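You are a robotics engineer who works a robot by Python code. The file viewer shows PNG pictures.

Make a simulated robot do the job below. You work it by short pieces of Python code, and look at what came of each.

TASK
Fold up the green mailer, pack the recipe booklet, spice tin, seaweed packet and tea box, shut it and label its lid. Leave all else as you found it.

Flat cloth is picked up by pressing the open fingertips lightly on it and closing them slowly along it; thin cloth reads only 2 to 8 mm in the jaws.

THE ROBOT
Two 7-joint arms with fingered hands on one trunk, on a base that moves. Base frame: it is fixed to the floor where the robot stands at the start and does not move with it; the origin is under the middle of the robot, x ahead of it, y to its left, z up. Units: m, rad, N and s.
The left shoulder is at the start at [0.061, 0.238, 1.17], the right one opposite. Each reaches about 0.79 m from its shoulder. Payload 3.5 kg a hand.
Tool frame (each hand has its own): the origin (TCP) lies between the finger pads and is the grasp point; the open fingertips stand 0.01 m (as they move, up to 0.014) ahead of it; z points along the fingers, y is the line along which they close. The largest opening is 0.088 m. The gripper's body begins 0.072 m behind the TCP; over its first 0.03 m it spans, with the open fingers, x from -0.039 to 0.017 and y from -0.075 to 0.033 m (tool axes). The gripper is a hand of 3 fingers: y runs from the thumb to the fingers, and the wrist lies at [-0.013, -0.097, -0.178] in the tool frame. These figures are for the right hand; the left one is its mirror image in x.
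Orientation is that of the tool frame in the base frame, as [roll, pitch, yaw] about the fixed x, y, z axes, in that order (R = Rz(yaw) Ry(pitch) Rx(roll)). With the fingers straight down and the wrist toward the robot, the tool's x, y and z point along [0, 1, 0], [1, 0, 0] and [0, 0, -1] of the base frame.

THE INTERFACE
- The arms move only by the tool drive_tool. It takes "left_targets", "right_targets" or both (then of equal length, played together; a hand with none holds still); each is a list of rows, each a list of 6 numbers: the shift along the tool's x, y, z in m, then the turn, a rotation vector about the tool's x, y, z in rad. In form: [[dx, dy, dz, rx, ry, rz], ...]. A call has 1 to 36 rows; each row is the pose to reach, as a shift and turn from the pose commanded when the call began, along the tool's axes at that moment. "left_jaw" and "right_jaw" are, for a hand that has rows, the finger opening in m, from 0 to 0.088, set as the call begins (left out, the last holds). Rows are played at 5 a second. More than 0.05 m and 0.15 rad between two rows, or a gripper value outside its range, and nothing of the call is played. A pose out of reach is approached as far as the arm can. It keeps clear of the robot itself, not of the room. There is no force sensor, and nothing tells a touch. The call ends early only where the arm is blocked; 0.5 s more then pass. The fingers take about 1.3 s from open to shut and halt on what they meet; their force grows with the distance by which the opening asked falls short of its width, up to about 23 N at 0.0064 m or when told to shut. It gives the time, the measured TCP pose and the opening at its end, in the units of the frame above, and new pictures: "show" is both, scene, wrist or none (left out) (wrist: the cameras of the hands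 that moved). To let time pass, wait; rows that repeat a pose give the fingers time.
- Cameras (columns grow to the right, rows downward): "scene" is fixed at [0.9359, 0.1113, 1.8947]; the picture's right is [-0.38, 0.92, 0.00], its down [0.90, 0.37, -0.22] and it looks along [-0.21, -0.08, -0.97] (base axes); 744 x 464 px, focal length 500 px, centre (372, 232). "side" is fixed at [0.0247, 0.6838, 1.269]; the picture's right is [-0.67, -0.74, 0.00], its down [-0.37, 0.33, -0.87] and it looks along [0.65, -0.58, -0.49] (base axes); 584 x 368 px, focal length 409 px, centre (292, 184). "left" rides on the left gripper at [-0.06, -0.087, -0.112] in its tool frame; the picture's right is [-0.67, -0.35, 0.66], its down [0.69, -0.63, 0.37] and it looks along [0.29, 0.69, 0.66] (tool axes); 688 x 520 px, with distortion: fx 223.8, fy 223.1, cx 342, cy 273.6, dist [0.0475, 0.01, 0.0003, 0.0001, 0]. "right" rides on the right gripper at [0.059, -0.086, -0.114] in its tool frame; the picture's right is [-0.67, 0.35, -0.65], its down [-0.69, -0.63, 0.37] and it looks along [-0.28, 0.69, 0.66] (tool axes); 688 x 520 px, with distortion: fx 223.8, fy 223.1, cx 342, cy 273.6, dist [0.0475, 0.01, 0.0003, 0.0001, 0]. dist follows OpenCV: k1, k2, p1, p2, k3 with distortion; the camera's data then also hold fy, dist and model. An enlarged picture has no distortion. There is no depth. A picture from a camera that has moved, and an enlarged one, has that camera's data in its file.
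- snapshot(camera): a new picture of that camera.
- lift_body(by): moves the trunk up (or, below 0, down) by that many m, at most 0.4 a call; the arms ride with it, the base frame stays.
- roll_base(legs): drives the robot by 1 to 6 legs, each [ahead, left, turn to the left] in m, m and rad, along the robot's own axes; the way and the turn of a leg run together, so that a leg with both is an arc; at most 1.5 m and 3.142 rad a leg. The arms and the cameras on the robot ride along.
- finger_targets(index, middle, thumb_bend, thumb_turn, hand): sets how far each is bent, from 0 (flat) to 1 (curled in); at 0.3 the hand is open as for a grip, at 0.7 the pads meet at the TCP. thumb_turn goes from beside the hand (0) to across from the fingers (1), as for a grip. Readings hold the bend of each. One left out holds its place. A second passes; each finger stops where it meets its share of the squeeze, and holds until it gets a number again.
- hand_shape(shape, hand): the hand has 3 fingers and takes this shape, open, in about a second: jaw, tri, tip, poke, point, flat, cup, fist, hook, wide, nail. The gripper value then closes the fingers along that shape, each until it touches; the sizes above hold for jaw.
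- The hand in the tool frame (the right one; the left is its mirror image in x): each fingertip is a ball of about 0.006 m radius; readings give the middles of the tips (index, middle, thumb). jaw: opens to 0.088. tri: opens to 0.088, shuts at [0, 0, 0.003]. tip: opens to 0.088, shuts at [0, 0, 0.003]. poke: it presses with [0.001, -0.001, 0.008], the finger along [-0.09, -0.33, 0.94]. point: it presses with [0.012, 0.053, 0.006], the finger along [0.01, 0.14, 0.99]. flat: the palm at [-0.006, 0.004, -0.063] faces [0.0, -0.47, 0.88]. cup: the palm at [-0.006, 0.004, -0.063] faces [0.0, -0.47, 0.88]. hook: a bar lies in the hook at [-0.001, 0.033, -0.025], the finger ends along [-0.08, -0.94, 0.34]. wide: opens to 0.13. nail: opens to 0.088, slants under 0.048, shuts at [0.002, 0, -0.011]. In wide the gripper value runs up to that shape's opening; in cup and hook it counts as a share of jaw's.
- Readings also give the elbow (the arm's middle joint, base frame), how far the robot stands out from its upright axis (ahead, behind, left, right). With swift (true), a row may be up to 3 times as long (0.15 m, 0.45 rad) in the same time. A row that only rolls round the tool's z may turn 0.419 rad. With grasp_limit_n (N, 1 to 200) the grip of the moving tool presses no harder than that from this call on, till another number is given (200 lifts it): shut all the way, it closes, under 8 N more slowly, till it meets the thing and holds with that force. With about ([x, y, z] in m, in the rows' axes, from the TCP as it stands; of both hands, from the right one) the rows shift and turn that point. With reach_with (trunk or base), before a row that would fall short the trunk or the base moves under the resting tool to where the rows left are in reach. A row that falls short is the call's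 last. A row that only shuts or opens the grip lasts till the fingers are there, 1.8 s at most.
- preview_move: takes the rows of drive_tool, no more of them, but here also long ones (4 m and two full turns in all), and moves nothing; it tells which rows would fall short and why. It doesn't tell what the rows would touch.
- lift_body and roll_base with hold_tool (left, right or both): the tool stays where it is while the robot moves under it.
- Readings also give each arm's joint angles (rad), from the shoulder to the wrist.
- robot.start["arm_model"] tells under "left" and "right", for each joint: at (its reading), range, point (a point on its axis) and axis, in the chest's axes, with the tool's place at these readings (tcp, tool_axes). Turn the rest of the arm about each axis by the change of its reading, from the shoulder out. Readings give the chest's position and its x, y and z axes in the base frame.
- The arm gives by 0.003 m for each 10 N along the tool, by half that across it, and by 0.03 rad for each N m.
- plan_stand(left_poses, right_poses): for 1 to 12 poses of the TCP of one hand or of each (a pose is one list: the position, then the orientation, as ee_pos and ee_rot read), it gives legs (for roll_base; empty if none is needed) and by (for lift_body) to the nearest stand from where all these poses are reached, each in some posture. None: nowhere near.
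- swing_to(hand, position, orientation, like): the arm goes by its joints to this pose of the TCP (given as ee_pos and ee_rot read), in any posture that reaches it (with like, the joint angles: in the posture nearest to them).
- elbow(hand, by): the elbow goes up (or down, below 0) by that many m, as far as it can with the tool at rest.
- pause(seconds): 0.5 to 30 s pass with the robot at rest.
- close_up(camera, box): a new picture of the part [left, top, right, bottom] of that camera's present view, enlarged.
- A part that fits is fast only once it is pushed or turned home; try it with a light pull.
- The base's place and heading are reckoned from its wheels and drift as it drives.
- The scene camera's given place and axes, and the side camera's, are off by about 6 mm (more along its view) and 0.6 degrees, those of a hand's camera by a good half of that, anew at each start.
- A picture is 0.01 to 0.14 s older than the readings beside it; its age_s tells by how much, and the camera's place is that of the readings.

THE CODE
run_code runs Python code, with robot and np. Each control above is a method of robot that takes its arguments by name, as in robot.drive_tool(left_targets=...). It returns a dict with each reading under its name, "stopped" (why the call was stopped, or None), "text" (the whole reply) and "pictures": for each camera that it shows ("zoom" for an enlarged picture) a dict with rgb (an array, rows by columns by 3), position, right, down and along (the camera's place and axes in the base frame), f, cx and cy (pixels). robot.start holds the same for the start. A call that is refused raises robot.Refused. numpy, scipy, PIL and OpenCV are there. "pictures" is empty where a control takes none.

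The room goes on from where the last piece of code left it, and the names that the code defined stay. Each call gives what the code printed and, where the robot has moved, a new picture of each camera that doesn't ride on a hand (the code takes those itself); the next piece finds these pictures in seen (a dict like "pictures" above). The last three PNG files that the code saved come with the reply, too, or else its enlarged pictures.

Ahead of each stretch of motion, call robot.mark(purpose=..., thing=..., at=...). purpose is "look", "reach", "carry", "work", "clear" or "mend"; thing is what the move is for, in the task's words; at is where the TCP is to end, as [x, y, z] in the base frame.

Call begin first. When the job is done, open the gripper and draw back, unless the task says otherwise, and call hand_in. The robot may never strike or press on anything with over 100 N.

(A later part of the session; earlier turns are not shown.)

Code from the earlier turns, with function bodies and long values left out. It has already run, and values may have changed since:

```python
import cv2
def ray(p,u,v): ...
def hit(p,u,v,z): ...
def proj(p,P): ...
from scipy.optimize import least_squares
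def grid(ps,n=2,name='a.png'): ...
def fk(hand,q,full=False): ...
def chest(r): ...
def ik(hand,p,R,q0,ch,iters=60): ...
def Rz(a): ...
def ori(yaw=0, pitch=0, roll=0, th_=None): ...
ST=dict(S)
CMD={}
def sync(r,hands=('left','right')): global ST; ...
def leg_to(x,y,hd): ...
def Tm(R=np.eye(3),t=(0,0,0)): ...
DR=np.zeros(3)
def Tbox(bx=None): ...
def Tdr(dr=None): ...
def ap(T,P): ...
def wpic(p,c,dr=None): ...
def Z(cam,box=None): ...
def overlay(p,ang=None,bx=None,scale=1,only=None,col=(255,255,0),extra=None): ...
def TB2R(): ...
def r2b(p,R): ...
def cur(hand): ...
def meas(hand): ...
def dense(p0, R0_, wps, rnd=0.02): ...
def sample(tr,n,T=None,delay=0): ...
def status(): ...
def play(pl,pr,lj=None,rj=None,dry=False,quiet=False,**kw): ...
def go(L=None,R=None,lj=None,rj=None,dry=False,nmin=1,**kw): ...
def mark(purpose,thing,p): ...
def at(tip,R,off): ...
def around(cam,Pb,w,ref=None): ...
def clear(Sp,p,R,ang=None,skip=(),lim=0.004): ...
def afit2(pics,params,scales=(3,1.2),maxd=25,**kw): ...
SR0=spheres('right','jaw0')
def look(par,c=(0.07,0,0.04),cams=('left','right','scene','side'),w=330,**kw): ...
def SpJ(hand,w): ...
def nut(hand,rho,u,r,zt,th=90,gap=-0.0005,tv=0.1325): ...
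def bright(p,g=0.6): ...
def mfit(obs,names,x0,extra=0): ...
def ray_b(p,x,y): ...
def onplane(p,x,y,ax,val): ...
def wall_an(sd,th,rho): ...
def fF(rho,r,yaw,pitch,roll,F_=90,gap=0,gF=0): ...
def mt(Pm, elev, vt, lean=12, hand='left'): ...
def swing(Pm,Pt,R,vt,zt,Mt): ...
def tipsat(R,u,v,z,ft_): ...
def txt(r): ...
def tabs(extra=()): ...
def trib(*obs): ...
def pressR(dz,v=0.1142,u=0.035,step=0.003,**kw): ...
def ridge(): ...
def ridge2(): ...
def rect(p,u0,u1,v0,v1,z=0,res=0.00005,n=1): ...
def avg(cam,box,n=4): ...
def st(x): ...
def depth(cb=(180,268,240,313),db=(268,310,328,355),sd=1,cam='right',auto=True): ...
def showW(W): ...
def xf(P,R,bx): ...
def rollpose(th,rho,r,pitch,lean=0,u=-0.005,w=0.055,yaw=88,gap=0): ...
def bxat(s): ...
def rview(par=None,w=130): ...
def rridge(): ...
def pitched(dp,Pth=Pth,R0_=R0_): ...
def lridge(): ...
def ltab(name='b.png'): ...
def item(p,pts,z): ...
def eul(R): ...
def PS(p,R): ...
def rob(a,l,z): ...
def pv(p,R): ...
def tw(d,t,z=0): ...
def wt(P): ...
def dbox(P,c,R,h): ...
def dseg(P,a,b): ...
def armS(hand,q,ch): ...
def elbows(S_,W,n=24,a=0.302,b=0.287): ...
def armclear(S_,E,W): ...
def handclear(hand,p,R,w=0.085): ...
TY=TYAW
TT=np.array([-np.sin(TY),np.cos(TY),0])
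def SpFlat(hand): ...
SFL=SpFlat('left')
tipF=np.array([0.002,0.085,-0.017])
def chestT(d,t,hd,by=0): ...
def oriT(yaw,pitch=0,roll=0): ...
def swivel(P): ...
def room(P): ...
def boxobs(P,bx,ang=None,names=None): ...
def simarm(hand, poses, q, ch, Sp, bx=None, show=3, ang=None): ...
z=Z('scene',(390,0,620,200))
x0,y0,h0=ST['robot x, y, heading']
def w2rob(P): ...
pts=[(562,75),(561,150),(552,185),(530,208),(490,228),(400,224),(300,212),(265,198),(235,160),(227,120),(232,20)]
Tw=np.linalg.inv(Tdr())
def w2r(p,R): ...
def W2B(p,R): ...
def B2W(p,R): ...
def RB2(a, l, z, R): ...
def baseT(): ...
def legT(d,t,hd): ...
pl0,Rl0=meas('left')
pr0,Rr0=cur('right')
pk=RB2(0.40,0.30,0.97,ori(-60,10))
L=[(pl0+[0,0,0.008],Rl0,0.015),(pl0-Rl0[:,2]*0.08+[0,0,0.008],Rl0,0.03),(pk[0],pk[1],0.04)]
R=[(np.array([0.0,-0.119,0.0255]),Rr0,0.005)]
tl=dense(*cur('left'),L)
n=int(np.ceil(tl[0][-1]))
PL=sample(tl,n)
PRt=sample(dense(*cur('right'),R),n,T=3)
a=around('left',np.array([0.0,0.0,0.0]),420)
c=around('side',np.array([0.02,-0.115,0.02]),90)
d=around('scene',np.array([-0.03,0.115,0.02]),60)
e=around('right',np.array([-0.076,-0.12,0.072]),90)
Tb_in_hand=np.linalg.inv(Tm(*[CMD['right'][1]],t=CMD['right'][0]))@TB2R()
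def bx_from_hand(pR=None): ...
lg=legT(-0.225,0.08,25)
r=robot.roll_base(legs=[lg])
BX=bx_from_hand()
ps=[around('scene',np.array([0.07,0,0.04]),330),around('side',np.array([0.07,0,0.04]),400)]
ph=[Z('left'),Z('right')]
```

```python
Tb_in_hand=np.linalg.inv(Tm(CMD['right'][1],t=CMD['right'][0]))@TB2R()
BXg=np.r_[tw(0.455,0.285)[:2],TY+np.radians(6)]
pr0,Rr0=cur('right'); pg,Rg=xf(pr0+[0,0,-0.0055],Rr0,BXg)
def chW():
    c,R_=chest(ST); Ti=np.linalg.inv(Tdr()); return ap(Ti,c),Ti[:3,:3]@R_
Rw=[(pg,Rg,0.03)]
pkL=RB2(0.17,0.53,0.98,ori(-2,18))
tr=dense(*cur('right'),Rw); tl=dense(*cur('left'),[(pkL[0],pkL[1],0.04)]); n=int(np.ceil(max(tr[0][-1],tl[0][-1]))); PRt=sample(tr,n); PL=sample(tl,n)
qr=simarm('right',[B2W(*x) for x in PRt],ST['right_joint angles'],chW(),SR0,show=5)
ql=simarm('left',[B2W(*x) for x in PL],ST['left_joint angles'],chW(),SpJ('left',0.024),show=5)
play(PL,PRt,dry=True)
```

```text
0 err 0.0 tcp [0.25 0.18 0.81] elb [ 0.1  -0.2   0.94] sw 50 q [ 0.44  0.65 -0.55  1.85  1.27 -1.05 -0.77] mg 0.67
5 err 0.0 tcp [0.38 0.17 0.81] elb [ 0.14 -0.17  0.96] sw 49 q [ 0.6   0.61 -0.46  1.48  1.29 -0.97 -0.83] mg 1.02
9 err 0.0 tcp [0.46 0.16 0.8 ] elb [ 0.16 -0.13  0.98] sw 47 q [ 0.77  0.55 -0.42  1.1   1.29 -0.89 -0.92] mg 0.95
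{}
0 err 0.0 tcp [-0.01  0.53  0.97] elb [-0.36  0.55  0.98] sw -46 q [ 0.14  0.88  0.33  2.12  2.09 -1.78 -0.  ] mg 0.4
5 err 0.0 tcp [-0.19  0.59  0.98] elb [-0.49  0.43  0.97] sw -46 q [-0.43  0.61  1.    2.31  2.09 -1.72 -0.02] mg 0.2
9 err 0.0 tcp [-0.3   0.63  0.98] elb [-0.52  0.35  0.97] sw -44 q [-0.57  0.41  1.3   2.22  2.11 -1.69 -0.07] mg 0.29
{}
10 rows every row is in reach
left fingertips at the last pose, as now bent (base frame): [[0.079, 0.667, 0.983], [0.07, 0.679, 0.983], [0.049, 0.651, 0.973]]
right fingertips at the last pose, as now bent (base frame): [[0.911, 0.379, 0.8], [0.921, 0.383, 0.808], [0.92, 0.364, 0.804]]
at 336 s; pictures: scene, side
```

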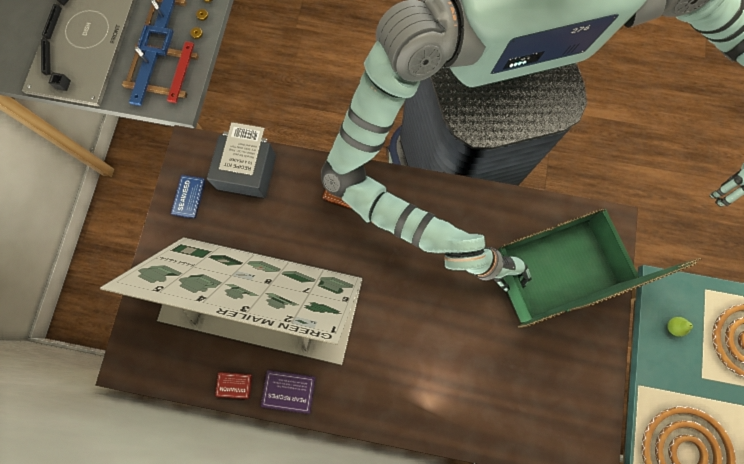

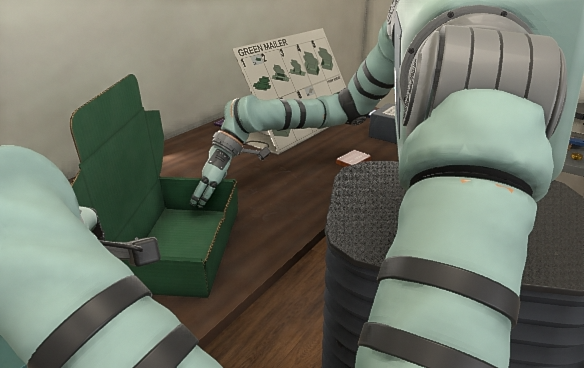

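```python
mark('carry','green mailer, out of the arm\'s way',pg)
r=play(PL,PRt)
BX=bx_from_hand(); ps=look(['BX'],cams=('right','scene','side'),w=330); print(wt(np.r_[BX[:2],0]),np.degrees(BX[2]-TY)); status()
print('sw',[round(swivel(fk(h,ST[h+'_joint angles'])[2]@chest(ST)[1].T)) for h in('left','right')])
```

```text
10 rows; clock 339.3
left tcp [-0.231   0.5418  0.198 ] err mm [-0.7  2.5  0.9] rad [-0.002 -0.    -0.002] open 0.0241 bend [0.61, 0.6, 0.59, 1.0] 
    tips [[-0.2154, 0.534, 0.2009], [-0.2124, 0.5503, 0.2001], [-0.2478, 0.5443, 0.1909]] 
    q [-0.574, 0.417, 1.311, 2.217, 2.128, -1.696, -0.072] elb [-0.561  0.416  0.181]
right tcp [ 0.1744 -0.2669  0.023 ] err mm [-0.4  0.2  2.6] rad [-0.     0.001  0.002] open 0.0087 bend [0.68, 0.66, 0.69, 1.0] 
    tips [[0.1768, -0.2566, 0.0192], [0.1889, -0.2612, 0.0271], [0.1736, -0.2735, 0.0223]] 
    q [0.77, 0.565, -0.428, 1.124, 1.297, -0.894, -0.904] elb [-0.231 -0.358  0.198]
BX [0.8851 0.4713 0.3553] {} unfit []
[0.452  0.2776 0.    ] 8.39194930210813
left tcp [-0.6981  0.4637  0.198 ] err mm [-1.6  2.   0.9] rad [-0.002 -0.001 -0.002] open 0.0241 bend [0.61, 0.6, 0.59, 1.0] 
    tips [[-0.6806, 0.4627, 0.2009], [-0.6843, 0.4789, 0.2001], [-0.7144, 0.4593, 0.1909]] 
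    q [-0.574, 0.417, 1.311, 2.217, 2.128, -1.696, -0.072] elb [-0.951  0.217  0.181]
right tcp [-0.0055 -0.1183  0.023 ] err mm [-0.4  0.   2.6] rad [-0.001  0.001  0.002] open 0.0087 bend [0.68, 0.66, 0.69, 1.0] 
    tips [[-0.0074, -0.1079, 0.0192], [0.0056, -0.1073, 0.0271], [-0.0037, -0.1247, 0.0223]] 
    q [0.77, 0.565, -0.428, 1.124, 1.297, -0.894, -0.904] elb [-0.341 -0.362  0.198]
sw [-44, 48]
at 339 s; pictures: scene, side, a.png
```

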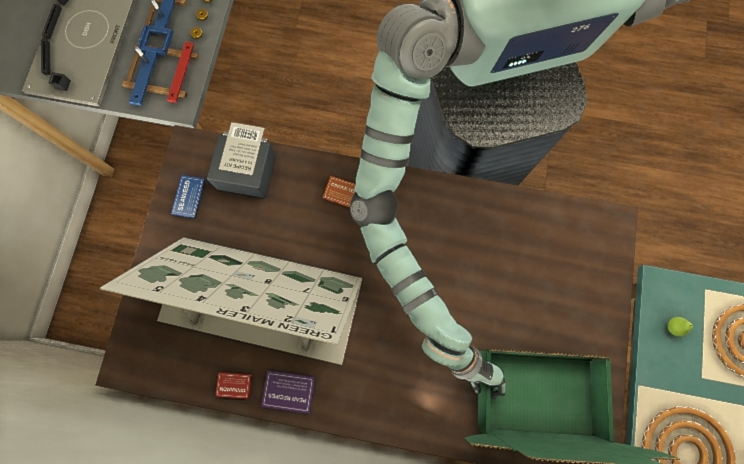

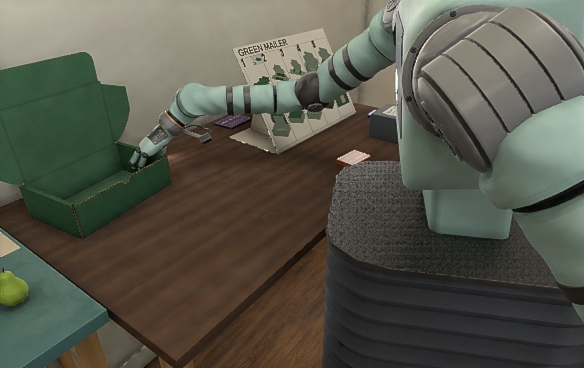

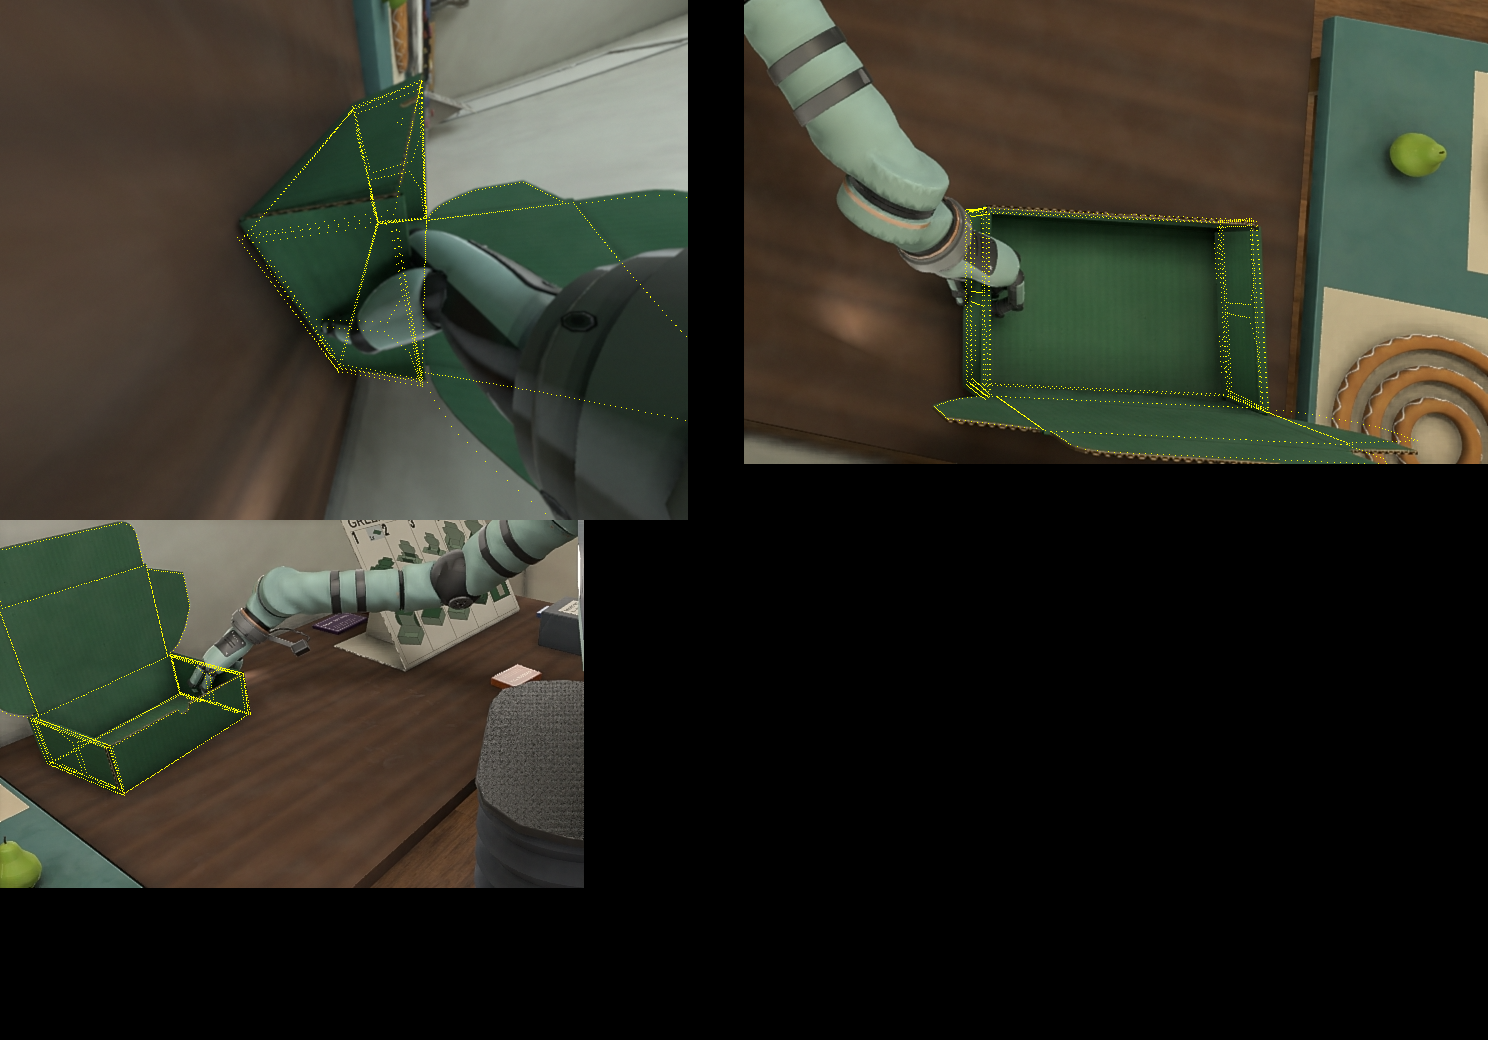

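```python
def flatP(d,t,z,yaw,pit): R_=oriT(yaw,pit); return at(tw(d,t,z),R_,tipF),R_
def path(p0,R0_,wps): tr=dense(p0,R0_,wps); return sample(tr,int(np.ceil(tr[0][-1])))
ZB,ZN=0.788+0.006,0.7947+0.006
def farplan(p0,R0_):
    A=[(*flatP(0.47,-0.06,0.85,-76,14),0.04),(*flatP(0.55,-0.225,ZB+0.025,-80,14),0.03),(*flatP(0.55,-0.225,ZB-0.003,-80,14),0.008)]
    Bd=[(*flatP(0.535,-0.11,ZB-0.003,-66,8),0.025,0.04),(*flatP(0.47,-0.015,ZB-0.003,-44,4),0.025,0.04),(*flatP(0.39,0.025,ZB-0.003,-28,2),0.025)]
    C=[(*flatP(0.40,0.015,0.83,-32,4),0.02),(*flatP(0.525,-0.12,0.835,-70,14),0.04,0.05),(*flatP(0.56,-0.345,ZN+0.022,-81,18),0.03),(*flatP(0.56,-0.345,ZN-0.003,-81,18),0.008)]
    Dd=[(*flatP(0.555,-0.19,ZN-0.003,-76,12),0.025,0.04),(*flatP(0.535,-0.065,ZN-0.003,-58,4),0.025)]
    return A,Bd,C,Dd
def TB_(P,R_): return B2W(P,R_)
for by,t_ in((-0.05,0.07),):
    ch=chestT(-0.197,t_,-80,by); q=np.array(ST['left_joint angles']); x,Rx,_,_=fk('left',q); p0=ch[0]+ch[1]@x; R0_=ch[1]@Rx; print('park',wt(p0))
    for seg in farplan(p0,R0_):
        ps_=path(p0,R0_,seg); q=simarm('left',ps_,q,ch,SFL,BX,show=99); p0,R0_=ps_[-1]
    Rg=oriT(-118); Rp=B2W([0,0,0],ori(-90))[1]; Pp=B2W([0.012,0.048,0.01],np.eye(3))[0]
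    for seg in([(p0+[0,0,0.04],R0_,0.02),(tw(0.41,0.02,0.84),Rg,0.04),(tw(0.41,0.02,0.79),Rg,0.02)],[(tw(0.41,0.02,0.88),Rg,0.03),(tw(0.41,0.16,0.90),Rp,0.04),(Pp+[0,0,0.1],Rp,0.04),(Pp,Rp,0.02)]):
        ps_=path(p0,R0_,seg); q=simarm('left',ps_,q,ch,SpJ('left',0.085),BX,show=99); p0,R0_=ps_[-1]
```

```text
park [ 0.3562 -0.0066  0.9319]
0 err 0.0 tcp [ 0.37 -0.    0.92] elb [0.15 0.27 0.91] sw -43 q [-0.55  0.41  1.3   2.18  2.1  -1.7  -0.1 ] mg 0.34
14 err 0.0 tcp [ 0.53 -0.15  0.75] elb [0.25 0.08 0.89] sw -19 q [ 0.13  0.64  1.05  1.15  1.53 -1.53 -0.67] mg 1.04
{'board': (0.053, 0), 'foot': (0.031, 14), 'strut': (0.048, 14), 'tableArm': (0.044, 6), 'F': (0.028, 6), 'lid': (0.058, 5), 'fR': (0.033, 7), 'oR': (0.027, 6), 'iR': (0.03, 6)}
0 err 0.0 tcp [ 0.53 -0.13  0.76] elb [0.24 0.09 0.88] sw -20 q [ 0.08  0.62  1.06  1.22  1.53 -1.53 -0.62] mg 1.02
14 err 0.0 tcp [0.31 0.06 0.77] elb [-0.03  0.18  0.85] sw -29 q [-0.39 -0.27  1.19  2.44  1.02 -1.6   0.28] mg 0.07
{'foot': (0.022, 2), 'strut': (0.055, 0), 'tableArm': (0.014, 12), 'F': (0.02, 5), 'fR': (0.04, 3), 'oR': (0.019, 4), 'iR': (0.025, 4)}
0 err 0.0 tcp [0.32 0.06 0.79] elb [-0.02  0.19  0.85] sw -30 q [-0.4  -0.23  1.2   2.46  1.08 -1.64  0.31] mg 0.05
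18 err 0.0 tcp [ 0.55 -0.27  0.76] elb [ 0.27 -0.01  0.92] sw -10 q [ 0.43  0.73  0.91  0.79  1.4  -1.3  -0.85] mg 0.76
{'board': (0.036, 16), 'foot': (0.035, 18), 'strut': (0.042, 11), 'tableArm': (0.018, 3), 'F': (0.031, 7), 'fR': (0.045, 8), 'oR': (0.03, 7), 'iR': (0.035, 7)}
0 err 0.0 tcp [ 0.54 -0.25  0.76] elb [0.27 0.   0.91] sw -12 q [ 0.37  0.71  0.93  0.88  1.41 -1.33 -0.79] mg 0.84
11 err 0.0 tcp [0.49 0.   0.77] elb [0.18 0.19 0.87] sw -34 q [-0.28  0.44  1.15  1.7   1.44 -1.57 -0.14] mg 0.81
{'board': (0.049, 0), 'foot': (0.033, 7), 'strut': (0.044, 3), 'tableArm': (0.043, 10), 'F': (0.024, 10), 'fR': (0.036, 8), 'oR': (0.023, 9), 'iR': (0.027, 10)}
0 err 0.0 tcp [0.49 0.   0.79] elb [0.18 0.2  0.88] sw -35 q [-0.3   0.47  1.15  1.73  1.47 -1.6  -0.09] mg 0.79
13 err 0.0 tcp [0.41 0.02 0.79] elb [0.22 0.23 0.92] sw -51 q [-0.44  0.64  1.    1.62  2.21 -2.1  -0.66] mg 0.65
{'tableArm': (0.049, 0), 'F': (0.037, 0), 'lid': (0.049, 8), 'tuck': (0.051, 7), 'fR': (0.032, 12), 'oR': (0.035, 13), 'iR': (0.037, 13)}
0 err 0.0 tcp [0.41 0.02 0.81] elb [0.22 0.24 0.93] sw -52 q [-0.47  0.67  1.01  1.65  2.25 -2.1  -0.62] mg 0.61
17 err 0.0 tcp [0.46 0.33 0.79] elb [0.2  0.3  0.98] sw -49 q [-0.71  0.66  1.53  0.86  2.19 -2.14 -1.  ] mg 0.45
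{'F': (0.038, 5), 'B': (0.039, 17), 'lid': (0.005, 15), 'tuck': (0.007, 12), 'fL': (-0.004, 16), 'fR': (0.032, 0), 'oL': (0.02, 17), 'oR': (0.027, 5), 'iL': (0.013, 14), 'iR': (0.028, 5)}
at 339 s; pictures: none, as the robot has not moved
```

```python
def farplan():
    A=[(*flatP(0.46,-0.05,0.86,-72,-8),0.04),(*flatP(0.54,-0.15,0.84,-76,2),0.04),(*flatP(0.552,-0.228,ZB+0.022,-78,8),0.03),(*flatP(0.552,-0.228,ZB-0.003,-78,8),0.008)]
    Bd=[(*flatP(0.545,-0.115,ZB-0.003,-73,-12),0.025,0.04),(*flatP(0.485,-0.02,ZB-0.003,-68,-24),0.025,0.04),(*flatP(0.405,0.035,ZB-0.003,-66,-26),0.025)]
    C=[(*flatP(0.41,0.025,0.825,-66,-24),0.02),(*flatP(0.535,-0.13,0.835,-74,-4),0.04,0.05),(*flatP(0.56,-0.345,ZN+0.022,-81,18),0.03),(*flatP(0.56,-0.345,ZN-0.003,-81,18),0.008)]
    Dd=[(*flatP(0.555,-0.19,ZN-0.003,-77,2),0.025,0.04),(*flatP(0.525,-0.06,ZN-0.003,-68,-24),0.025)]
    return A,Bd,C,Dd
def setswivel(hand,q,ch,target):
    x,Rx,P,A=fk(hand,q); p=ch[0]+ch[1]@x; R_=ch[1]@Rx
    for i in range(200):
        x,Rx,P,A=fk(hand,q); s=swivel(P@ch[1].T)
        if abs(s-target)<1: break
        J=np.vstack([np.cross(A,x-P).T,A.T]); nv=np.linalg.svd(J)[2][-1]
        s2=swivel(fk(hand,q+0.01*nv)[2]@ch[1].T); q=q+0.02*nv*np.sign((target-s)*(s2-s)); q,_,_=ik(hand,p,R_,q,ch)
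    return q
for by,t_,sw in((-0.06,0.08,None),(-0.04,0.06,-75)):
    ch=chestT(-0.197,t_,-80,by); q=np.array(ST['left_joint angles']); x,Rx,_,_=fk('left',q); p0=ch[0]+ch[1]@x; R0_=ch[1]@Rx
    if sw: q=setswivel('left',q,ch,sw)
    print('=====',by,t_,sw,q.round(2))
    for seg in farplan():
        ps_=path(p0,R0_,seg); q=simarm('left',ps_,q,ch,SFL,BX,show=99); p0,R0_=ps_[-1]
    Rg=oriT(14); Pp,Rp=B2W([0.010,0.047,0.01],ori(0))
    for seg in([(p0+[0,0,0.04],R0_,0.02),(tw(0.41,0.02,0.84),Rg,0.04),(tw(0.41,0.02,0.79),Rg,0.02)],[(tw(0.40,0.03,0.88),Rg,0.03),(tw(0.41,0.16,0.90),Rp,0.04),(Pp+[0,0,0.1],Rp,0.04),(Pp,Rp,0.02)]):
        ps_=path(p0,R0_,seg); q=simarm('left',ps_,q,ch,SpJ('left',0.085),BX,show=99); p0,R0_=ps_[-1]
```

```text
===== -0.06 0.08 None [-0.57  0.42  1.31  2.22  2.13 -1.7  -0.07]
0 err 0.0 tcp [0.36 0.01 0.92] elb [0.15 0.29 0.91] sw -45 q [-0.58  0.44  1.29  2.19  2.1  -1.71 -0.05] mg 0.32
14 err 0.0002 tcp [ 0.53 -0.15  0.76] elb [0.27 0.1  0.9 ] sw -30 q [ 0.07  0.73  0.88  1.22  1.52 -1.47 -0.46] mg 1.13
{'board': (0.062, 0), 'foot': (0.034, 14), 'strut': (0.047, 14), 'tableArm': (0.065, 14), 'F': (0.047, 8), 'fR': (0.038, 7), 'oR': (0.047, 8), 'iR': (0.051, 8)}
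0 err 0.0 tcp [ 0.53 -0.13  0.77] elb [0.27 0.11 0.9 ] sw -32 q [ 0.02  0.75  0.88  1.26  1.52 -1.52 -0.39] mg 1.15
13 err 0.0 tcp [0.37 0.11 0.81] elb [0.17 0.32 0.97] sw -66 q [-0.79  0.59  1.01  2.08  1.81 -1.95  0.35] mg 0.37
{'foot': (0.034, 0), 'strut': (0.055, 0), 'tableArm': (0.068, 0), 'F': (0.045, 2), 'fR': (0.037, 6), 'oR': (0.044, 2), 'iR': (0.049, 2)}
0 err 0.0 tcp [0.37 0.11 0.83] elb [0.18 0.32 0.98] sw -67 q [-0.8   0.62  1.04  2.09  1.85 -1.95  0.37] mg 0.35
17 err 0.0 tcp [ 0.55 -0.27  0.76] elb [0.28 0.   0.92] sw -15 q [ 0.43  0.76  0.83  0.8   1.44 -1.26 -0.81] mg 0.76
{'board': (0.043, 17), 'foot': (0.035, 17), 'strut': (0.045, 17), 'tableArm': (0.058, 17), 'F': (0.053, 7), 'fR': (0.047, 6), 'oR': (0.053, 7), 'iR': (0.056, 7)}
0 err 0.0 tcp [ 0.54 -0.25  0.76] elb [0.28 0.02 0.91] sw -17 q [ 0.37  0.75  0.83  0.88  1.44 -1.3  -0.74] mg 0.84
13 err 0.0 tcp [0.49 0.02 0.82] elb [0.28 0.21 0.96] sw -56 q [-0.38  0.91  0.89  1.54  1.75 -1.98  0.24] mg 0.77
{'board': (0.054, 0), 'foot': (0.041, 0), 'strut': (0.046, 3), 'tableArm': (0.064, 0), 'F': (0.047, 7), 'fR': (0.045, 13), 'oR': (0.046, 7), 'iR': (0.051, 7)}
0 err 0.0 tcp [0.49 0.02 0.83] elb [0.28 0.22 0.97] sw -57 q [-0.41  0.95  0.91  1.56  1.8  -2.01  0.28] mg 0.75
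16 err 0.0 tcp [0.41 0.02 0.79] elb [0.2  0.27 0.92] sw -60 q [-0.56  0.62  0.63  2.23  0.98 -2.09  2.07] mg 0.29
{'board': (0.06, 16), 'fR': (0.052, 0)}
0 err 0.0 tcp [0.41 0.02 0.81] elb [0.2  0.27 0.92] sw -59 q [-0.56  0.63  0.68  2.26  1.05 -2.16  2.09] mg 0.25
16 err 0.0 tcp [0.46 0.33 0.79] elb [0.08 0.29 0.89] sw -43 q [-0.6   0.2   1.53  1.77  1.13 -1.52  0.55] mg 0.55
{'board': (0.063, 0), 'tableArm': (0.062, 16), 'F': (0.033, 8), 'B': (0.01, 16), 'lid': (0.01, 13), 'tuck': (0.064, 10), 'fL': (0.052, 13), 'oL': (0.046, 16), 'oR': (0.03, 5), 'iL': (0.041, 16), 'iR': (0.033, 5)}
===== -0.04 0.06 -75 [-0.99  0.58  1.12  2.21  2.13 -1.09 -0.37]
0 err 0.0 tcp [ 0.36 -0.01  0.93] elb [0.16 0.34 1.04] sw -76 q [-1.    0.61  1.1   2.18  2.1  -1.1  -0.35] mg 0.15
14 err 0.0 tcp [ 0.53 -0.15  0.76] elb [0.29 0.14 0.97] sw -65 q [-0.2   0.96  0.5   1.17  1.85 -1.03 -0.59] mg 0.95
{'board': (0.046, 0), 'foot': (0.034, 14), 'strut': (0.047, 14), 'F': (0.068, 14), 'fR': (0.038, 7), 'oR': (0.066, 14)}
0 err 0.0 tcp [ 0.53 -0.13  0.77] elb [0.29 0.15 0.98] sw -69 q [-0.26  0.99  0.51  1.22  1.84 -1.05 -0.52] mg 0.9
13 err 0.0 tcp [0.37 0.11 0.81] elb [0.19 0.33 1.08] sw -93 q [-1.1   0.77  0.83  2.03  1.73 -1.39  0.16] mg 0.05
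{'foot': (0.034, 0), 'strut': (0.055, 0), 'F': (0.055, 13), 'fR': (0.037, 6), 'oR': (0.051, 13), 'iR': (0.056, 13)}
0 err 0.0 tcp [0.37 0.11 0.83] elb [0.19 0.33 1.08] sw -91 q [-1.1   0.77  0.88  2.04  1.77 -1.43  0.17] mg 0.05
17 err 0.0 tcp [ 0.55 -0.27  0.76] elb [0.29 0.02 0.95] sw -38 q [ 0.29  0.86  0.54  0.77  1.76 -1.07 -0.89] mg 0.74
{'board': (0.05, 17), 'foot': (0.035, 17), 'strut': (0.045, 17), 'tableArm': (0.058, 17), 'F': (0.066, 0), 'fR': (0.047, 6), 'oR': (0.063, 0), 'iR': (0.069, 0)}
0 err 0.0 tcp [ 0.54 -0.25  0.76] elb [0.29 0.04 0.94] sw -41 q [ 0.22  0.87  0.54  0.85  1.75 -1.08 -0.81] mg 0.82
13 err 0.0 tcp [0.49 0.02 0.82] elb [0.29 0.23 1.06] sw -86 q [-0.72  1.12  0.7   1.51  1.85 -1.46  0.07] mg 0.43
{'board': (0.063, 0), 'foot': (0.041, 0), 'strut': (0.046, 3), 'tableArm': (0.064, 0), 'fR': (0.045, 13), 'oR': (0.069, 5)}
0 err 0.0 tcp [0.49 0.02 0.83] elb [0.29 0.23 1.07] sw -87 q [-0.75  1.14  0.74  1.53  1.89 -1.48  0.09] mg 0.4
16 err 0.0 tcp [0.41 0.02 0.79] elb [0.24 0.28 1.04] sw -89 q [-0.84  0.93  0.48  2.19  0.96 -1.75  2.3 ] mg 0.31
{'board': (0.06, 16), 'fR': (0.052, 0)}
0 err 0.0 tcp [0.41 0.02 0.81] elb [0.24 0.28 1.05] sw -89 q [-0.87  0.93  0.54  2.23  1.01 -1.78  2.3 ] mg 0.28
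16 err 0.0 tcp [0.46 0.33 0.79] elb [0.07 0.33 0.98] sw -68 q [-0.91  0.26  1.2   1.68  1.16 -1.13  0.62] mg 0.25
{'board': (0.063, 0), 'F': (0.033, 8), 'B': (0.01, 16), 'lid': (0.01, 13), 'tuck': (0.064, 10), 'fL': (0.052, 13), 'oL': (0.046, 16), 'oR': (0.03, 5), 'iL': (0.041, 16), 'iR': (0.033, 5)}
at 339 s; pictures: none, as the robot has not moved
```

```python
pr0,Rr0=cur('right'); pkR=RB2(0.44,-0.25,0.98,ori(45,10))
Rw=[(pr0+[0,0,0.004],Rr0,0.004),(pr0-Rr0[:,2]*0.08+[0,0,0.004],Rr0,0.03),(pkR[0],pkR[1],0.046)]
PRt=path(pr0,Rr0,Rw); print([(i,c) for i,c in enumerate(clear(SpJ('right',0.03),*x,None,lim=0.006,skip=('eFR','eBR','sR','table')) for x in PRt) if c])
qr=simarm('right',[B2W(*x) for x in PRt],ST['right_joint angles'],chW(),SpJ('right',0.03),show=99)
mark('clear','green mailer',pkR[0])
r=play(None,PRt,rj=0.03)
def legsT(ws):
    x0,y0,h0=ST['robot x, y, heading']; out=[]; keep=list(ST['robot x, y, heading'])
    for d,t,hd in ws:
        out.append(legT(d,t,hd)); P=ap(Tdr(),tw(d,t,0)); ST['robot x, y, heading']=[P[0],P[1],np.radians(hd)+TY+DR[2]]
    ST['robot x, y, heading']=keep; return out
lg=legsT([(-0.227,0.081,-58),(-0.199,0.08,-80)]); print(lg,ST['stands out'])
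```

```text
[(0, {'oR': (4.8, 1), 'iR': (5.3, 30)})]
0 err 0.0001 tcp [0.46 0.16 0.81] elb [ 0.17 -0.13  0.98] sw 48 q [ 0.77  0.56 -0.43  1.11  1.29 -0.89 -0.91] mg 0.96
9 err 0.0 tcp [0.28 0.05 0.98] elb [ 0.12 -0.31  1.04] sw 64 q [ 0.36  1.11 -0.09  2.16  1.71 -1.32  0.29] mg 0.36
{}
10 rows; clock 341.8
left tcp [-0.6987  0.4635  0.1977] err mm [-2.2  1.8  0.6] rad [-0.002 -0.001 -0.002] open 0.0241 bend [0.61, 0.6, 0.59, 1.0] 
    tips [[-0.6812, 0.4625, 0.2006], [-0.6849, 0.4787, 0.1998], [-0.715, 0.4591, 0.1906]] 
    q [-0.572, 0.417, 1.311, 2.215, 2.126, -1.698, -0.073] elb [-0.95   0.219  0.184]
right tcp [-0.2067 -0.2048  0.1975] err mm [-1.2 -3.1  0.4] rad [-0.004 -0.    -0.001] open 0.031 bend [0.57, 0.56, 0.56, 1.0] 
    tips [[-0.2012, -0.1841, 0.1977], [-0.1882, -0.1903, 0.1985], [-0.2167, -0.2229, 0.1917]] 
    q [0.353, 1.127, -0.075, 2.168, 1.716, -1.319, 0.297] elb [-0.419 -0.536  0.262]
[[-5.331043953965077e-05, -0.000698441629782676, -1.462714966571765], [0.011035550876655817, 0.02594094887197598, -0.38397243543875237]] [0.485, 0.254, 0.604, 0.582]
at 342 s; pictures: scene, side
```

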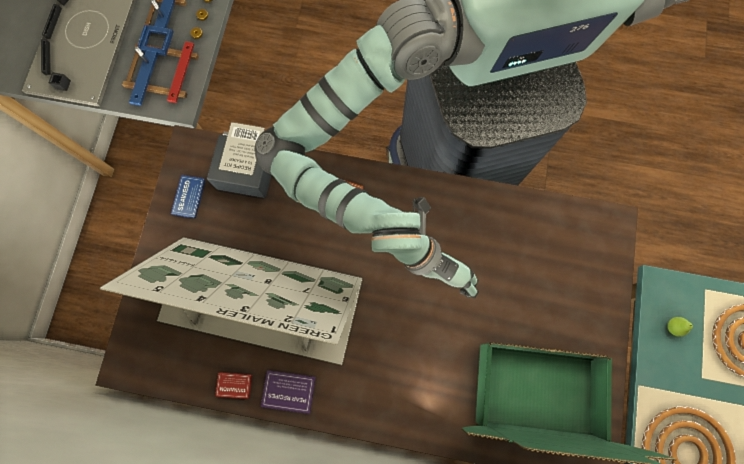

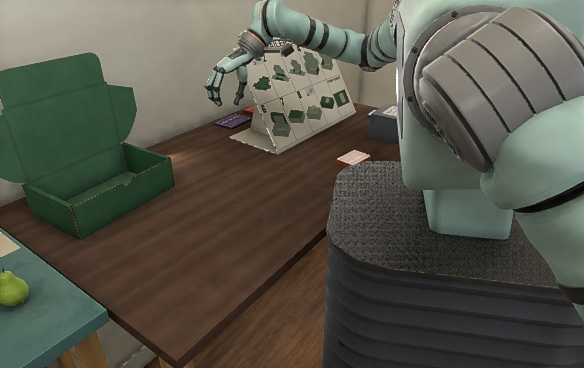

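```python
ps=[around('scene',np.array([0.07,0,0.04]),330),around('side',np.array([0.07,0,0.04]),400)]; afit2(ps,['BX']); print(wt(np.r_[BX[:2],0]),np.degrees(BX[2]-TY))
robot.mark(purpose='reach',thing='recipe booklet',at=[float(x) for x in w2r(tw(0.356,0.0,0.92),np.eye(3))[0]])
r=robot.roll_base(legs=lg); sync(r); print(r['stopped'],baseT())
if not r['stopped']:
    r=robot.lift_body(by=-0.06); sync(r); print(r['stopped'],ST['chest position'],ST['chest axes'])
    r=robot.hand_shape(shape='flat',hand='left'); sync(r,()); print(ST['left_fingertips'])
pl=Z('left'); pr=Z('right'); grid([overlay(pl),pr],2,'a.png'); status()
```

```text
BX [0.8824 0.4684 0.2793] {} unfit []
[0.4488 0.2753 0.    ] 4.037388091569101
None [ -0.203   0.079 -84.888]
None [0.2973, 0.1133, 1.1054] [[0.3033, -0.9332, -0.1927], [0.951, 0.3091, 0.0], [0.0596, -0.1833, 0.9813]]
[[-0.0087, 0.0781, -0.0177], [0.0088, 0.0863, -0.0135], [-0.0396, 0.0438, -0.0377]]
left tcp [-0.1281 -0.3124  0.1372] err mm [-0.   0.5 -0.5] rad [ 0.    -0.     0.002] open 0.0807 bend [0.03, 0.03, 0.33, 0.11] 
    tips [[-0.1377, -0.3812, 0.178], [-0.1204, -0.3905, 0.1764], [-0.168, -0.342, 0.1867]] 
    q [-0.958, 0.513, 1.176, 2.204, 2.217, -1.15, -0.417] elb [-0.294  0.054  0.231]
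right tcp [-0.903  -0.5976  0.1372] err mm [ 0.9 -0.6 -0.5] rad [ 0.001 -0.001 -0.   ] open 0.031 bend [0.57, 0.56, 0.56, 1.0] 
    tips [[-0.8846, -0.6087, 0.1373], [-0.8943, -0.6194, 0.1381], [-0.9175, -0.5829, 0.1315]] 
    q [0.421, 1.564, -0.271, 2.257, 1.712, -0.831, 0.258] elb [-1.192 -0.305  0.314]
at 349 s; pictures: scene, side, a.png
```

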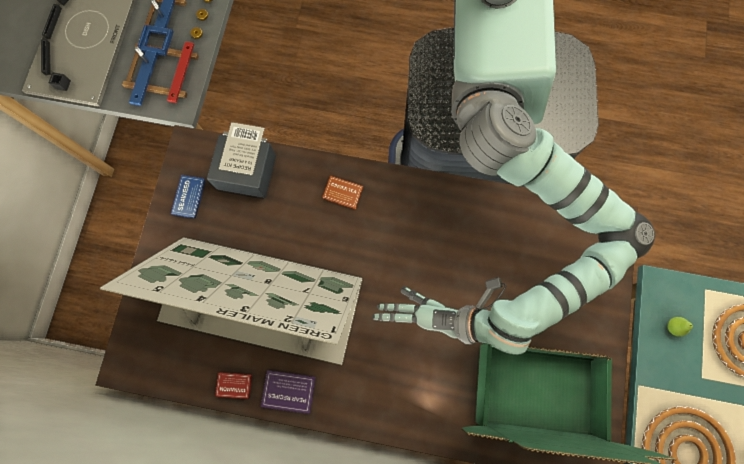

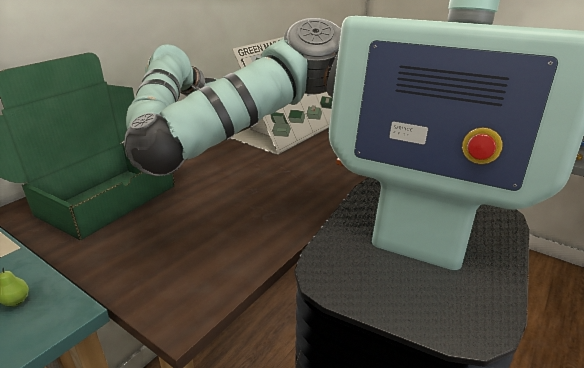

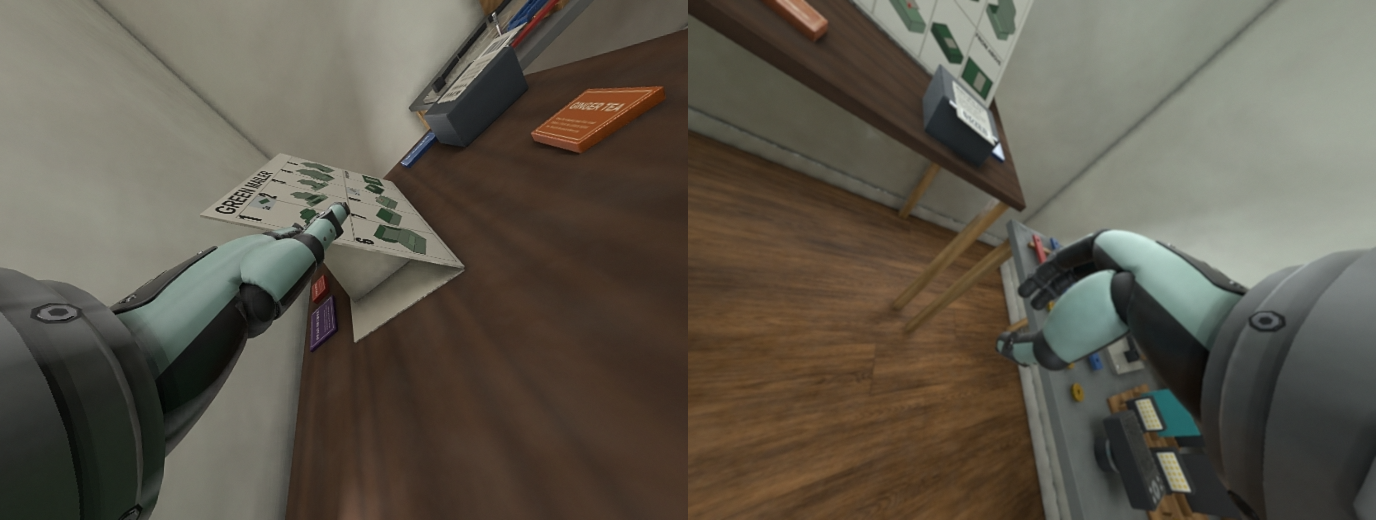

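```python
l1=Z('left',(280,220,480,370)); l2=Z('left',(500,60,688,200)); l3=Z('left',(180,130,380,280))
LM={'bBL':(0.804,0.030,0.783),'bTL':(0.952,0.056,1.047),'fRL':(0.9947,0.0644,0.783),'t1':(0.6078,-0.0518,0.7934),'t2':(0.6137,-0.1304,0.7934),'t3':(0.6671,-0.1263,0.7934),'t4':(0.6616,-0.0472,0.7934),'b1':(1.0412,0.0213,0.788),'b2':(1.1128,0.0414,0.788),'bTR':(1.025,-0.360,1.044)}
def marks(p,P,col=(255,0,0)):
    im=bright(p,0.7).copy(); W=np.array(P); ok=(W-p['position'])@p['along']>0.02
    for q in proj(p,W[ok]): cv2.drawMarker(im,(int(q[0]),int(q[1])),col,cv2.MARKER_CROSS,10,1)
    return im
extra=[tw(0.462,-0.225,0.785),tw(0.431,-0.225,0.8875),tw(0.40,-0.225,0.99)]
grid([marks(p,list(LM.values())+extra) for p in(l1,l2,l3)],2,'a.png')
```

```text
at 349 s; pictures: a.png
```

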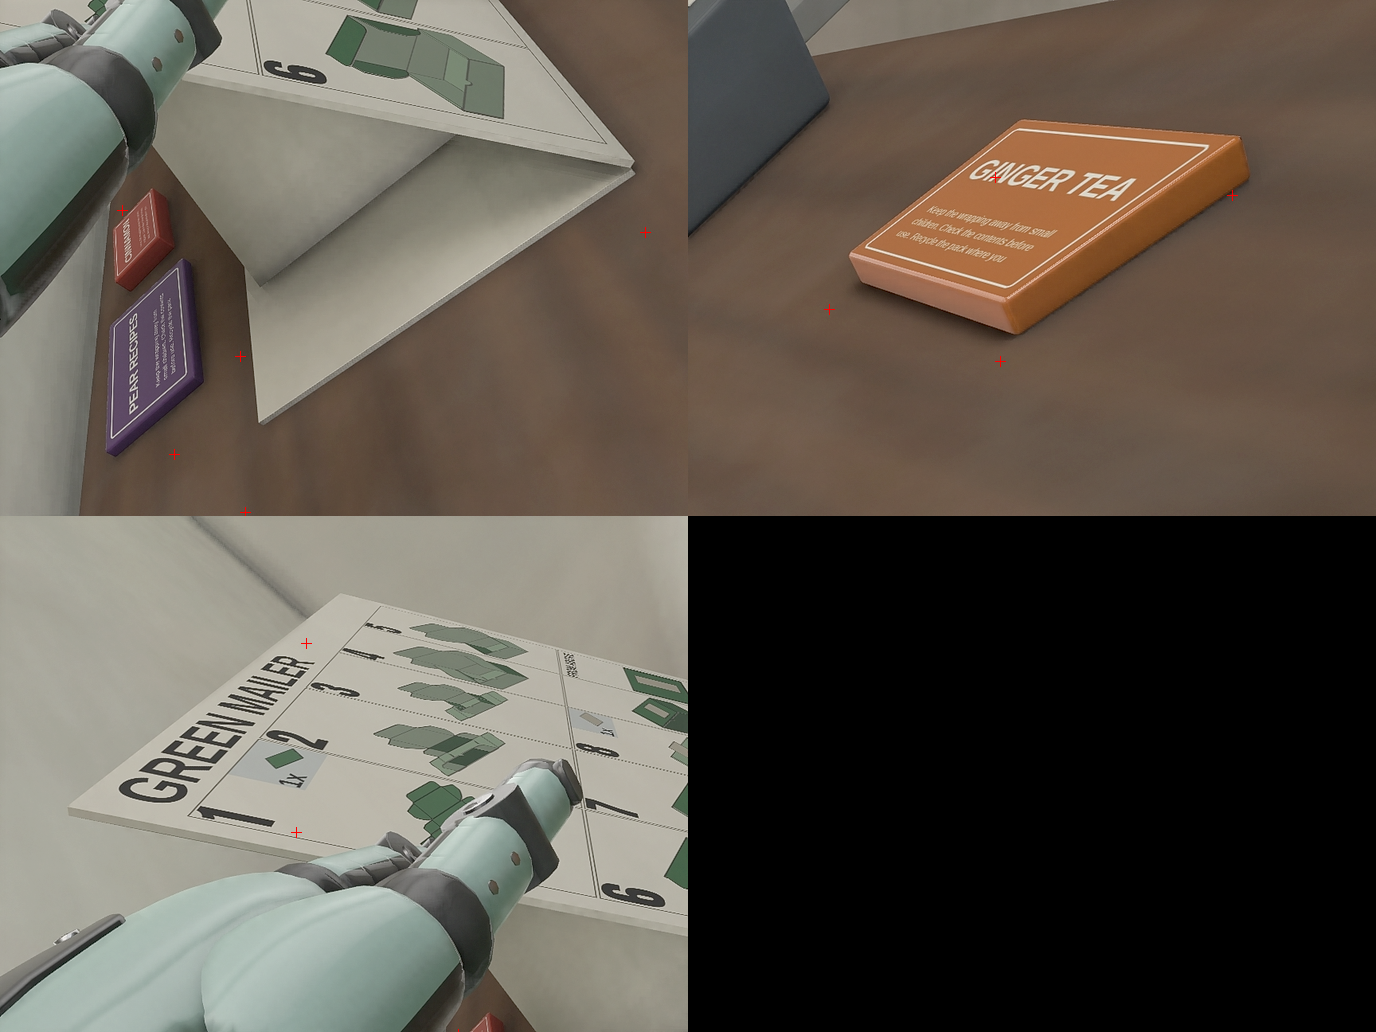

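```python
def fitDR(obs):
    global DR
    def res(dr): return np.concatenate([(proj(wpic(p['raw'],p['cam'],dr),np.array([P],float))[0]-[x,y])*np.linalg.norm(np.array(P)-p['position'])/p['f']*1000 for p,P,x,y in obs])
    s=least_squares(res,DR,loss='soft_l1',f_scale=1.5); DR=s.x; print('DR',DR,'res mm',s.fun.round(1),baseT())
    for p in {id(o[0]):o[0] for o in obs}.values(): p.update(wpic(p['raw'],p['cam']))
fitDR([(l1,LM['bBL'],634,163),(l1,LM['fRL'],261,422),(l1,LM['b1'],192,378),(l1,LM['b2'],106,450),(l2,LM['t1'],553,138),(l2,LM['t2'],332,120),(l2,LM['t3'],162,254),(l2,LM['t4'],317,299),(l3,LM['bTL'],68,293),(l3,LM['bTR'],340,78)])
print('strut foot',wt(hit(l1,259,287,0.785)))
o,d=ray(l1,155,150); print('strut edge',wt(o+d*((-0.225-o@TT)/(d@TT))))
sc=Z('scene',(350,250,560,380)); tips_=np.array([B2W(*meas('left'))[0]+B2W(*meas('left'))[1]@np.array(t) for t in ST['left_fingertips']])
grid([marks(l1,list(LM.values())+extra),marks(sc,tips_)],2,'a.png')
tipF=np.array([0.0088,0.0863,-0.0135])
q=np.array(ST['left_joint angles']); ch=chW(); p0,R0_=B2W(*cur('left'))
for seg in farplan():
    ps_=path(p0,R0_,seg); q=simarm('left',ps_,q,ch,SFL,BX,show=99); p0,R0_=ps_[-1]
```

```text
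DR [ 0.0002 -0.0117 -0.0384] res mm [ 3.2 -0.5 -0.2  0.6  1.7 -1.5  0.3  1.4 -0.8  0.6  0.6  1.1  0.3  0.4  0.1  1.9  0.2 -3.1  3.9  0.3] [ -0.199   0.08  -81.844]
strut foot [ 0.4622 -0.2248  0.785 ]
strut edge [ 0.4337 -0.225   0.8834]
0 err 0.0 tcp [ 0.36 -0.01  0.91] elb [0.15 0.33 1.02] sw -76 q [-0.97  0.54  1.16  2.19  2.17 -1.14 -0.38] mg 0.18
14 err 0.0 tcp [ 0.53 -0.15  0.77] elb [0.3  0.16 0.96] sw -69 q [-0.29  0.98  0.61  1.31  1.86 -1.03 -0.49] mg 0.86
{'board': (0.045, 0), 'foot': (0.03, 14), 'strut': (0.042, 14), 'F': (0.058, 14), 'fR': (0.026, 7), 'oR': (0.056, 14), 'iR': (0.06, 14)}
0 err 0.0 tcp [ 0.52 -0.13  0.77] elb [0.3  0.17 0.97] sw -72 q [-0.35  1.    0.62  1.35  1.86 -1.04 -0.43] mg 0.8
13 err 0.0 tcp [0.36 0.11 0.82] elb [0.18 0.33 1.07] sw -91 q [-1.1   0.69  0.95  2.1   1.8  -1.47  0.19] mg 0.05
{'foot': (0.031, 0), 'strut': (0.051, 0), 'F': (0.06, 13), 'fR': (0.026, 6), 'oR': (0.057, 13), 'iR': (0.062, 13)}
0 err 0.0 tcp [0.37 0.1  0.83] elb [0.18 0.33 1.07] sw -90 q [-1.1   0.69  1.    2.11  1.84 -1.5   0.21] mg 0.05
17 err 0.0 tcp [ 0.54 -0.27  0.76] elb [0.29 0.04 0.92] sw -42 q [ 0.2   0.87  0.61  1.    1.73 -1.09 -0.7 ] mg 0.96
{'board': (0.062, 15), 'foot': (0.037, 17), 'strut': (0.043, 10), 'tableArm': (0.061, 17), 'F': (0.061, 10), 'fR': (0.036, 6), 'oR': (0.06, 11), 'iR': (0.065, 10)}
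0 err 0.0 tcp [ 0.54 -0.25  0.76] elb [0.29 0.06 0.92] sw -45 q [ 0.14  0.88  0.62  1.05  1.73 -1.11 -0.65] mg 1.02
13 err 0.0 tcp [0.49 0.01 0.82] elb [0.29 0.24 1.05] sw -86 q [-0.78  1.08  0.85  1.6   1.9  -1.52  0.12] mg 0.38
{'foot': (0.037, 0), 'strut': (0.041, 3), 'tableArm': (0.067, 0), 'F': (0.053, 4), 'fR': (0.037, 13), 'oR': (0.053, 4), 'iR': (0.057, 4)}
at 349 s; pictures: a.png
```

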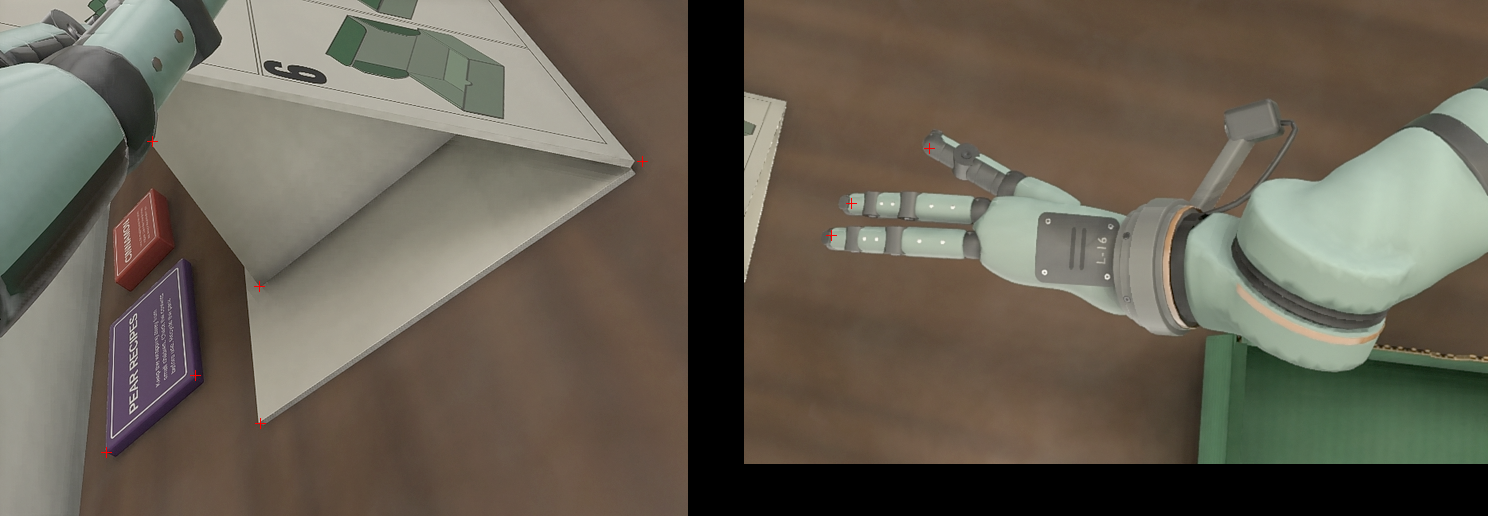

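```python
def goW(L=None,R=None,**kw):
    cv=lambda W:[(*W2B(w[0],w[1]),*w[2:]) for w in W] if W else None
    return go(L=cv(L),R=cv(R),**kw)
def markW(purpose,thing,P): robot.mark(purpose=purpose,thing=thing,at=[round(float(x),4) for x in w2r(P,np.eye(3))[0]])
def tipsW(hand): p,R_=B2W(*meas(hand)); return np.array([wt(p+R_@np.array(t)) for t in ST[hand+'_fingertips']]).round(4)
A=[(*flatP(0.45,-0.06,0.87,-68,-6),0.04),(*flatP(0.535,-0.15,0.84,-72,2),0.04),(*flatP(0.552,-0.228,ZB+0.022,-77,8),0.03),(*flatP(0.552,-0.228,ZB-0.005,-77,8),0.007)]
markW('reach','recipe booklet',A[-1][0])
r=goW(L=A,quiet=True); print(tipsW('left'),ST['left_bend'],(meas('left')[0]-cur('left')[0]).round(4))
sc=Z('scene',(200,320,440,464)); l1=Z('left'); l2=Z('left',(220,170,400,305)); grid([bright(sc,.7),bright(l1,.7),bright(l2,.7)],2,'a.png')
```

```text
[[ 0.5344 -0.2257  0.7964]
 [ 0.5549 -0.2285  0.7935]
 [ 0.5019 -0.1957  0.811 ]] [0.0, 0.01, 0.7, 0.0] [0.0014 0.0011 0.0021]
at 353 s; pictures: scene, side, a.png
```

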